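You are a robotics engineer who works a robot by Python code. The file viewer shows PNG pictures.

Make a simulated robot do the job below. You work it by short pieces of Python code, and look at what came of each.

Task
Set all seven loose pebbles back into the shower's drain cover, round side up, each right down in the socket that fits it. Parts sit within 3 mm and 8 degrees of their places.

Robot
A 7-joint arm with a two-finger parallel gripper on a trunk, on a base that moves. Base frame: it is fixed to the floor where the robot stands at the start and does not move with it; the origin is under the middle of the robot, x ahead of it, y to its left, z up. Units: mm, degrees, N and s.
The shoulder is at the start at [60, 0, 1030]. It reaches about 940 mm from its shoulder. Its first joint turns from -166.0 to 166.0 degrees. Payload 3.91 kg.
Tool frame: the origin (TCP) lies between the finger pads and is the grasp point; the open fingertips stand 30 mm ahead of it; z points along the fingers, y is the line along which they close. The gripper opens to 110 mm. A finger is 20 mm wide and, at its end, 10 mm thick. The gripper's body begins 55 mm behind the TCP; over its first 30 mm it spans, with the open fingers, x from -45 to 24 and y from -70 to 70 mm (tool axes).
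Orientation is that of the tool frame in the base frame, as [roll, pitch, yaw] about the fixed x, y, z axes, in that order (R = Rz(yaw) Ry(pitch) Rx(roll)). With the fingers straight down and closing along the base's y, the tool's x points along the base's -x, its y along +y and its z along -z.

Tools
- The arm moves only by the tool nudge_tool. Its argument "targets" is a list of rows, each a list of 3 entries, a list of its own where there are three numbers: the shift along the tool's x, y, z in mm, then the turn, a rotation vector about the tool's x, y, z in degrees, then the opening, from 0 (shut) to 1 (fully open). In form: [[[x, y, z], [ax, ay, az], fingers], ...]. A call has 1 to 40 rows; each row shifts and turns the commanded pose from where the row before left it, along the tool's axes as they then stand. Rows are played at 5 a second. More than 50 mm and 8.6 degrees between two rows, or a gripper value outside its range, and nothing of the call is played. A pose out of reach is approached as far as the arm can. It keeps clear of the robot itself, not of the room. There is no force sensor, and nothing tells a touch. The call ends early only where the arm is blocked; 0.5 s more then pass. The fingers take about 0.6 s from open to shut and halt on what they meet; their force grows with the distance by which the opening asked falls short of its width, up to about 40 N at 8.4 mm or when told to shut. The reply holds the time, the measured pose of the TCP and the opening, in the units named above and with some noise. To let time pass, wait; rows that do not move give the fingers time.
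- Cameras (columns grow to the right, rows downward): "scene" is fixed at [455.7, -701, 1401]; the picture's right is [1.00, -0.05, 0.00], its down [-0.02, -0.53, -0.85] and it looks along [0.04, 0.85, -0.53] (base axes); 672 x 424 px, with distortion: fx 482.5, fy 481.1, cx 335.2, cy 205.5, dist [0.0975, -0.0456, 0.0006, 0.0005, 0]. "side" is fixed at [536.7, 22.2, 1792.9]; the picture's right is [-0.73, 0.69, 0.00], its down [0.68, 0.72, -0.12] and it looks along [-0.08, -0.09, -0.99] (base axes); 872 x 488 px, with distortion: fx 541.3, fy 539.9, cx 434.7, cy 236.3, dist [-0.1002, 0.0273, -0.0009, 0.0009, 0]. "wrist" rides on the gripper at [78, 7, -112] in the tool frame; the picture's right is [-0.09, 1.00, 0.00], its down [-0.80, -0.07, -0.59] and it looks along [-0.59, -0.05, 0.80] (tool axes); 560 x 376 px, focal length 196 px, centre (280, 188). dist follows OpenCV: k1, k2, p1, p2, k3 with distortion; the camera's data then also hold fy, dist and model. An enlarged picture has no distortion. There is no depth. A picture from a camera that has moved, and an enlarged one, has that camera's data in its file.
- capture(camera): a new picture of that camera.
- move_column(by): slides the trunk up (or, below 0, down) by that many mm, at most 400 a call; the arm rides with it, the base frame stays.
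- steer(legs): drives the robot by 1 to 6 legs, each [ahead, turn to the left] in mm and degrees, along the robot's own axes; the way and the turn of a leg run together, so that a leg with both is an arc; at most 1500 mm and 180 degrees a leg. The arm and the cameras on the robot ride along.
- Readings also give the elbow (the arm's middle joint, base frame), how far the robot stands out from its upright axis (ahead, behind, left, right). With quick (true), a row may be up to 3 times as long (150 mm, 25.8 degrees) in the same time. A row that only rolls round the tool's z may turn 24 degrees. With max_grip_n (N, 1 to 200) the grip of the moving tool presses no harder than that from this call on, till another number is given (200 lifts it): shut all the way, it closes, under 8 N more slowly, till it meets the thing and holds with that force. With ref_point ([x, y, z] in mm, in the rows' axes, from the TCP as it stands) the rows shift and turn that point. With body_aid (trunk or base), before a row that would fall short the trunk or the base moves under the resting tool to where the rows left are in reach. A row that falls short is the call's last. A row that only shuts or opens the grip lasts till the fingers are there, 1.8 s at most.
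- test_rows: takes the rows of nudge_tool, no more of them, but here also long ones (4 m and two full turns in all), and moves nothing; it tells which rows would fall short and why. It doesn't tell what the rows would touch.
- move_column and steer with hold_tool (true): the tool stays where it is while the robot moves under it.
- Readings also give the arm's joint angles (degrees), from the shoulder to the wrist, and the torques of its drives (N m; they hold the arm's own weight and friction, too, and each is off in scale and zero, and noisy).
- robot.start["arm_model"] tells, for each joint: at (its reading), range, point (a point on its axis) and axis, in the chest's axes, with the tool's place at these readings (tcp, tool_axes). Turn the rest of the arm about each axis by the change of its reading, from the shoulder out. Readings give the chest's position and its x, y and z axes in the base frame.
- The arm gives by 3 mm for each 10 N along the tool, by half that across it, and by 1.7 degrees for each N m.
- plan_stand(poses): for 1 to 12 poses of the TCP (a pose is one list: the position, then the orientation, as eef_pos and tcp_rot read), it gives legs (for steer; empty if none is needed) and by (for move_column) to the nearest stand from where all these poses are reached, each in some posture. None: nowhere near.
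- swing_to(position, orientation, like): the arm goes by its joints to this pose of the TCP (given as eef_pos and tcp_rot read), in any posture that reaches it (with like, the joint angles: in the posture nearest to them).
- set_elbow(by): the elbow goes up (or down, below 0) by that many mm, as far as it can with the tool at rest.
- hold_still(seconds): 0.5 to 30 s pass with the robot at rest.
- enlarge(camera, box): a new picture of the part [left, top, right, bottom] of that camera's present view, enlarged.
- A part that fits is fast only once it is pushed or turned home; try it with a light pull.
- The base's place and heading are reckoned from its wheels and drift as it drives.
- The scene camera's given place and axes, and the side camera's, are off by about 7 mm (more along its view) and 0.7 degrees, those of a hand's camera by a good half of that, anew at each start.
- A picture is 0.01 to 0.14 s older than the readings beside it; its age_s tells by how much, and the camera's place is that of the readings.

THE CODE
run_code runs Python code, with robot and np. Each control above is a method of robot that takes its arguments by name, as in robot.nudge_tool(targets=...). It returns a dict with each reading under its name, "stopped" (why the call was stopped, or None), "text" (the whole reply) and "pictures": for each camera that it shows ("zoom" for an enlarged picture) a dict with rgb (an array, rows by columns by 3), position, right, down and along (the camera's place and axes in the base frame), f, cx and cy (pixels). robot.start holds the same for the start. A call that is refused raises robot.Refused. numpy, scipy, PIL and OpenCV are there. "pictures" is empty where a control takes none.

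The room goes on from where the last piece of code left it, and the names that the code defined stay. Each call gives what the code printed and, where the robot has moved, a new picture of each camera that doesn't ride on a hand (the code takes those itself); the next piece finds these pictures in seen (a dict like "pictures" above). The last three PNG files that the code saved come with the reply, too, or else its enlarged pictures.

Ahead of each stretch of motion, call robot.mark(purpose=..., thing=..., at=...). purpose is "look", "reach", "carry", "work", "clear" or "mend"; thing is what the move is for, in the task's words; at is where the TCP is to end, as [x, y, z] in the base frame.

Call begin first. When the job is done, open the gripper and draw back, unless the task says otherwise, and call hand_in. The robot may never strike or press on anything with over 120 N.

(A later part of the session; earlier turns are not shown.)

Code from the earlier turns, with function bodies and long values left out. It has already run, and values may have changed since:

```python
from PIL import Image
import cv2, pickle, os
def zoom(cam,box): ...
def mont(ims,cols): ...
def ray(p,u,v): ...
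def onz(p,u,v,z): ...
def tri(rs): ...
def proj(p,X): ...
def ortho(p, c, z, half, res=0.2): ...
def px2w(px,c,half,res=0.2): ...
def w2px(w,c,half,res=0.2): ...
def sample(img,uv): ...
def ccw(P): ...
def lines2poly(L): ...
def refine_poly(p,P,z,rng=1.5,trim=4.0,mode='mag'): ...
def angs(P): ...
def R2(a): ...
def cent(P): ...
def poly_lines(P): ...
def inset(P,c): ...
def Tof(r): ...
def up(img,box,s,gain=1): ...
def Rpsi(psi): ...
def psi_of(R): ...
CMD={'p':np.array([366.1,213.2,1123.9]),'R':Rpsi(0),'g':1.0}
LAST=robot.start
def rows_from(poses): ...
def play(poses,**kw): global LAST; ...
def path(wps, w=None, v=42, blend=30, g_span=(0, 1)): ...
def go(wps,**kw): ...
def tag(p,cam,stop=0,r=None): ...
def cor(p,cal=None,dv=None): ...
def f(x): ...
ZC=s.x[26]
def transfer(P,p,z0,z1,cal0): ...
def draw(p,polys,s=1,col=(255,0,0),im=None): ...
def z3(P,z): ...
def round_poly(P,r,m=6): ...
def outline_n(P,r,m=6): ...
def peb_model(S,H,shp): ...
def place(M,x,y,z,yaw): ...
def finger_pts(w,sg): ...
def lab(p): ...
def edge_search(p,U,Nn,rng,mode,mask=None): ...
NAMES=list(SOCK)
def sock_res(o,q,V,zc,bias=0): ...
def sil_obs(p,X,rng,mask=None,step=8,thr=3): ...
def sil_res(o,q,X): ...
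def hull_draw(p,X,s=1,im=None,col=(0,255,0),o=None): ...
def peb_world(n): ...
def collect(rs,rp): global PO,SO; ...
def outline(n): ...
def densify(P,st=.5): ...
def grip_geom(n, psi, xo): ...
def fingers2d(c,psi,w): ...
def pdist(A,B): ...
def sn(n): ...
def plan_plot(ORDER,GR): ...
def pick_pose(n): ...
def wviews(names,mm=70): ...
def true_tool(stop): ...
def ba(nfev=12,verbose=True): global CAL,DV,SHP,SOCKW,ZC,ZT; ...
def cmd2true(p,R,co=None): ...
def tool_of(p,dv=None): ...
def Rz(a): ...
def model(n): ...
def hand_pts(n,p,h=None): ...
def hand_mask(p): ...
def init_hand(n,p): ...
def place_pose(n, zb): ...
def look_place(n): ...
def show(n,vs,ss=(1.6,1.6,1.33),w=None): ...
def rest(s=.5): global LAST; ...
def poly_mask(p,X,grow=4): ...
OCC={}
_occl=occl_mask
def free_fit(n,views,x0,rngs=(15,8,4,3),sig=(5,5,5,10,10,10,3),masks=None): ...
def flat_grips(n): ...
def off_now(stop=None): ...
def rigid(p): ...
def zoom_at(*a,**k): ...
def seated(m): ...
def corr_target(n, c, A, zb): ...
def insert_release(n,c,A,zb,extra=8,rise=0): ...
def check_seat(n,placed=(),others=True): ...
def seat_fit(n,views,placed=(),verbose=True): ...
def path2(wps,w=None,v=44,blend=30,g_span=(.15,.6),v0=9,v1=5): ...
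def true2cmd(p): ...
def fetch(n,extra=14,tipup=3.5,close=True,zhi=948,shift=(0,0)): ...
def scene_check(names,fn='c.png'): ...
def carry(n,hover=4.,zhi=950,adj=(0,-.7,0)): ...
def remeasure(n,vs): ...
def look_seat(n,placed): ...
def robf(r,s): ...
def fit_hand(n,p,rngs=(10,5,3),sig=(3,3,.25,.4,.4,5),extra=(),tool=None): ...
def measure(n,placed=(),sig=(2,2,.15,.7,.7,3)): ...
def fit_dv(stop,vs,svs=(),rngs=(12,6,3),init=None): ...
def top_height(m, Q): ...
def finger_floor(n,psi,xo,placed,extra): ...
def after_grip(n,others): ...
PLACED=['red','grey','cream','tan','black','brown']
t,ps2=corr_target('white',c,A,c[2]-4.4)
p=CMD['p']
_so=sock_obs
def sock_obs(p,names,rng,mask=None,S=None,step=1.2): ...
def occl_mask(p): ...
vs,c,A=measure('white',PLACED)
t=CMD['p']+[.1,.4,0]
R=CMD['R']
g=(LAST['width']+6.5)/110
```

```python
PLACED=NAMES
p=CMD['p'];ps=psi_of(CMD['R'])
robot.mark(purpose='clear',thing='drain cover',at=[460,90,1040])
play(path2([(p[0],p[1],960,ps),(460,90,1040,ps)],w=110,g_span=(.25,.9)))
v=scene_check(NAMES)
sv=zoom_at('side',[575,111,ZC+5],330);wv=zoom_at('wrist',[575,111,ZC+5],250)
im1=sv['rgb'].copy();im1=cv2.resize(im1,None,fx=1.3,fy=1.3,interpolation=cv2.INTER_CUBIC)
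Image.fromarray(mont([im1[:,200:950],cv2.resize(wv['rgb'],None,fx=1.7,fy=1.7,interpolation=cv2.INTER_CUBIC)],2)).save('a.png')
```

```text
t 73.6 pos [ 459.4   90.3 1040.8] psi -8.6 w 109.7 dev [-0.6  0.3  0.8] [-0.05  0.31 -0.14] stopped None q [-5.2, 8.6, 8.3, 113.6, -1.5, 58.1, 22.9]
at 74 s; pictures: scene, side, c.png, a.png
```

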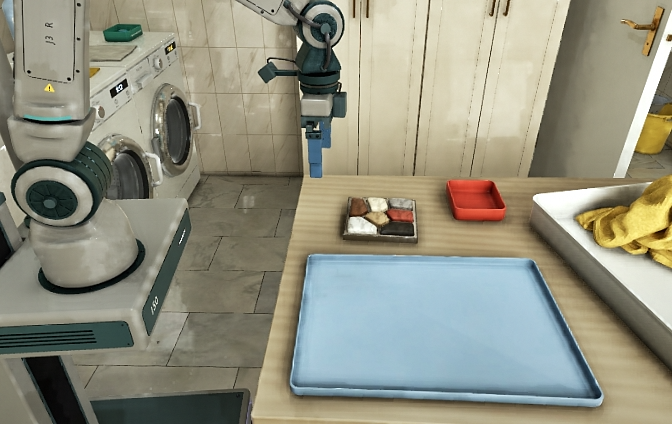

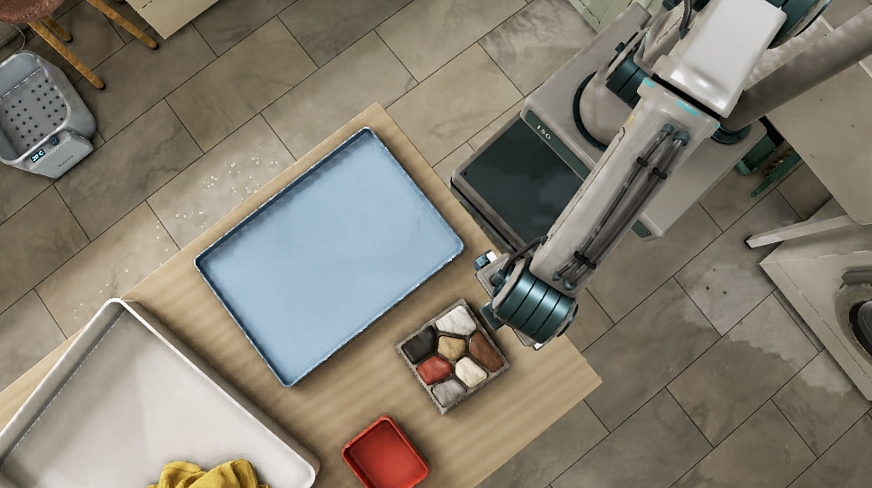

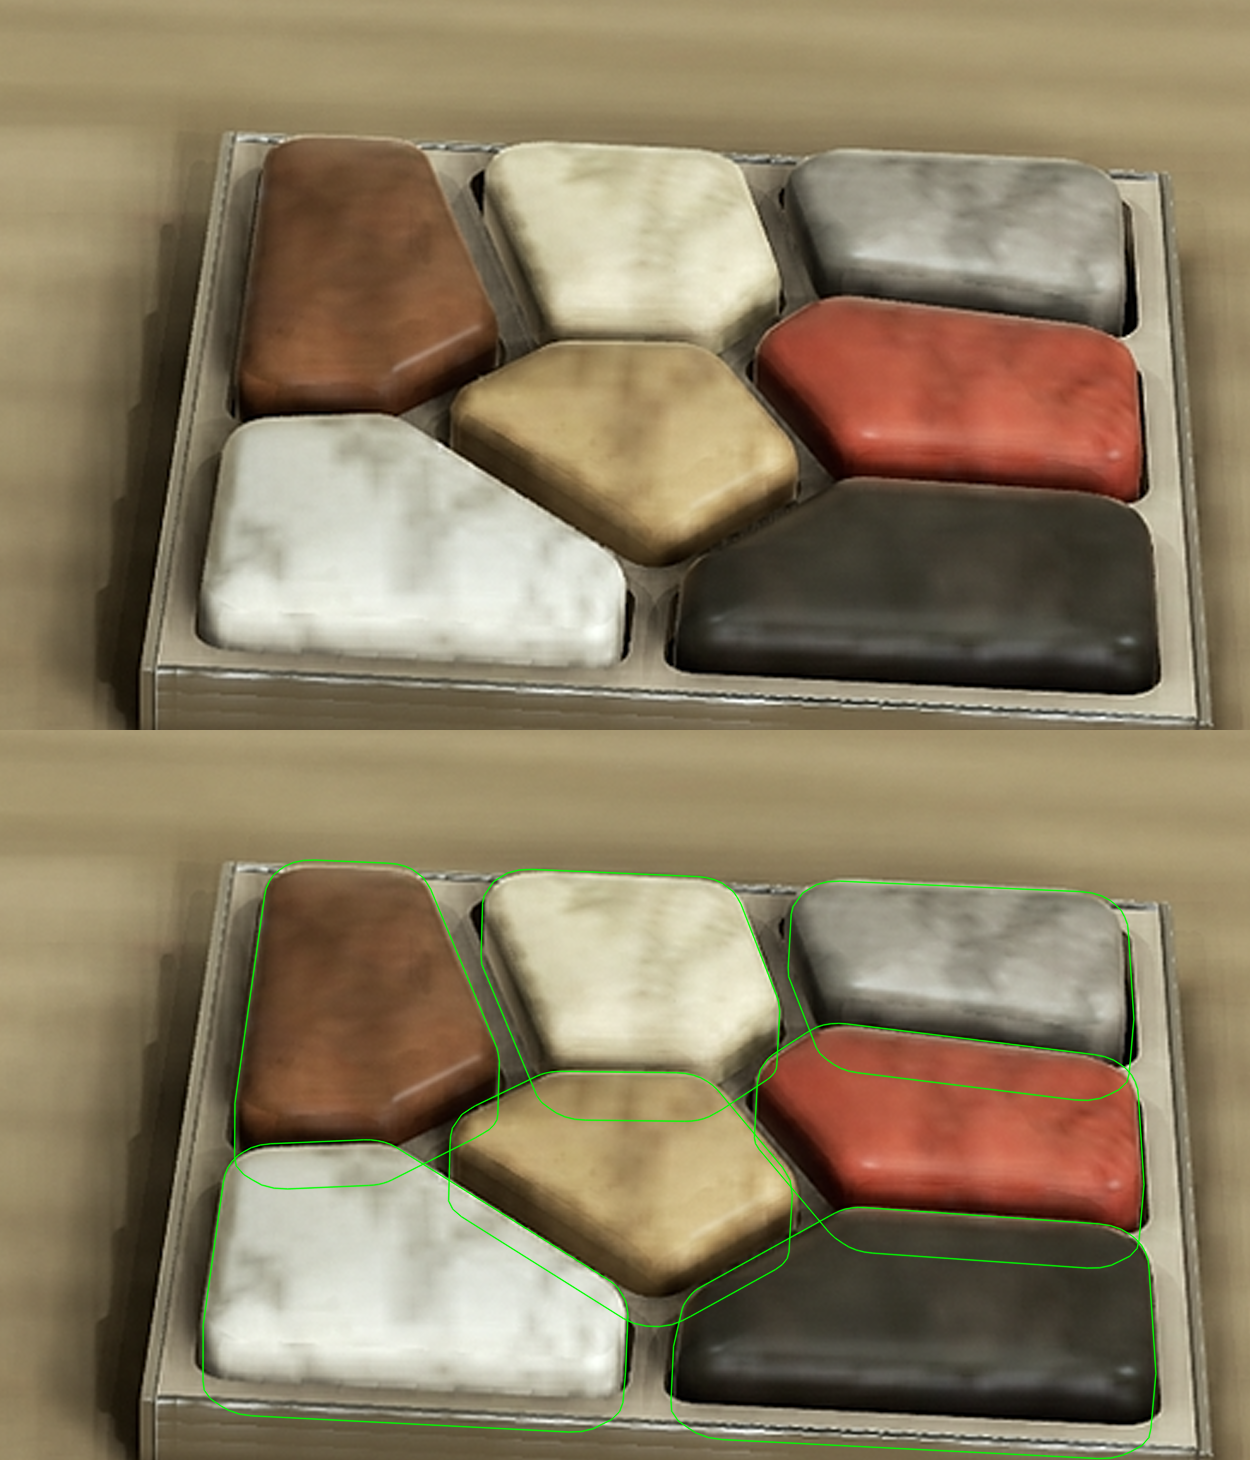

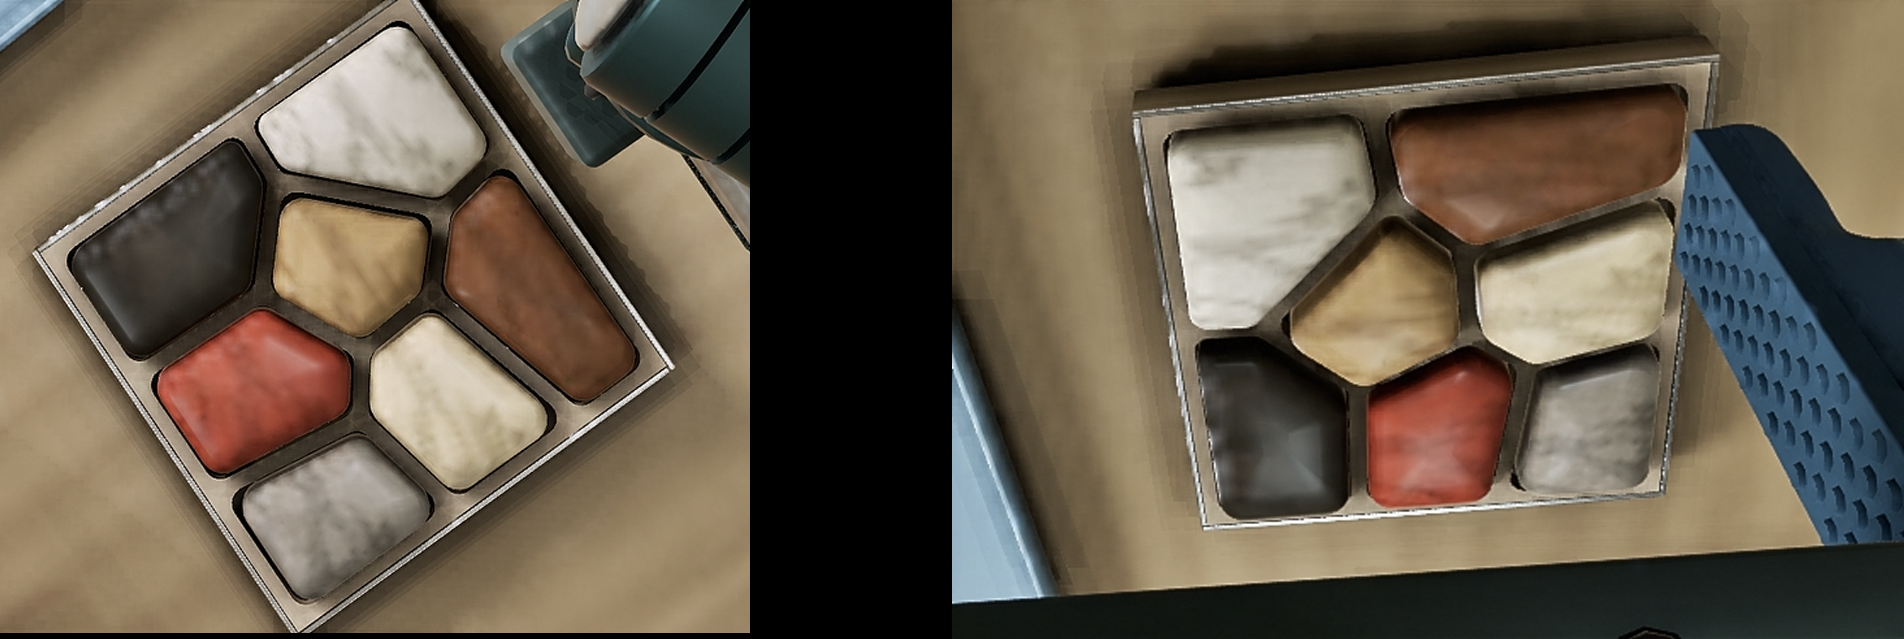

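Request:
hand_in()

```text
Handed in.
```

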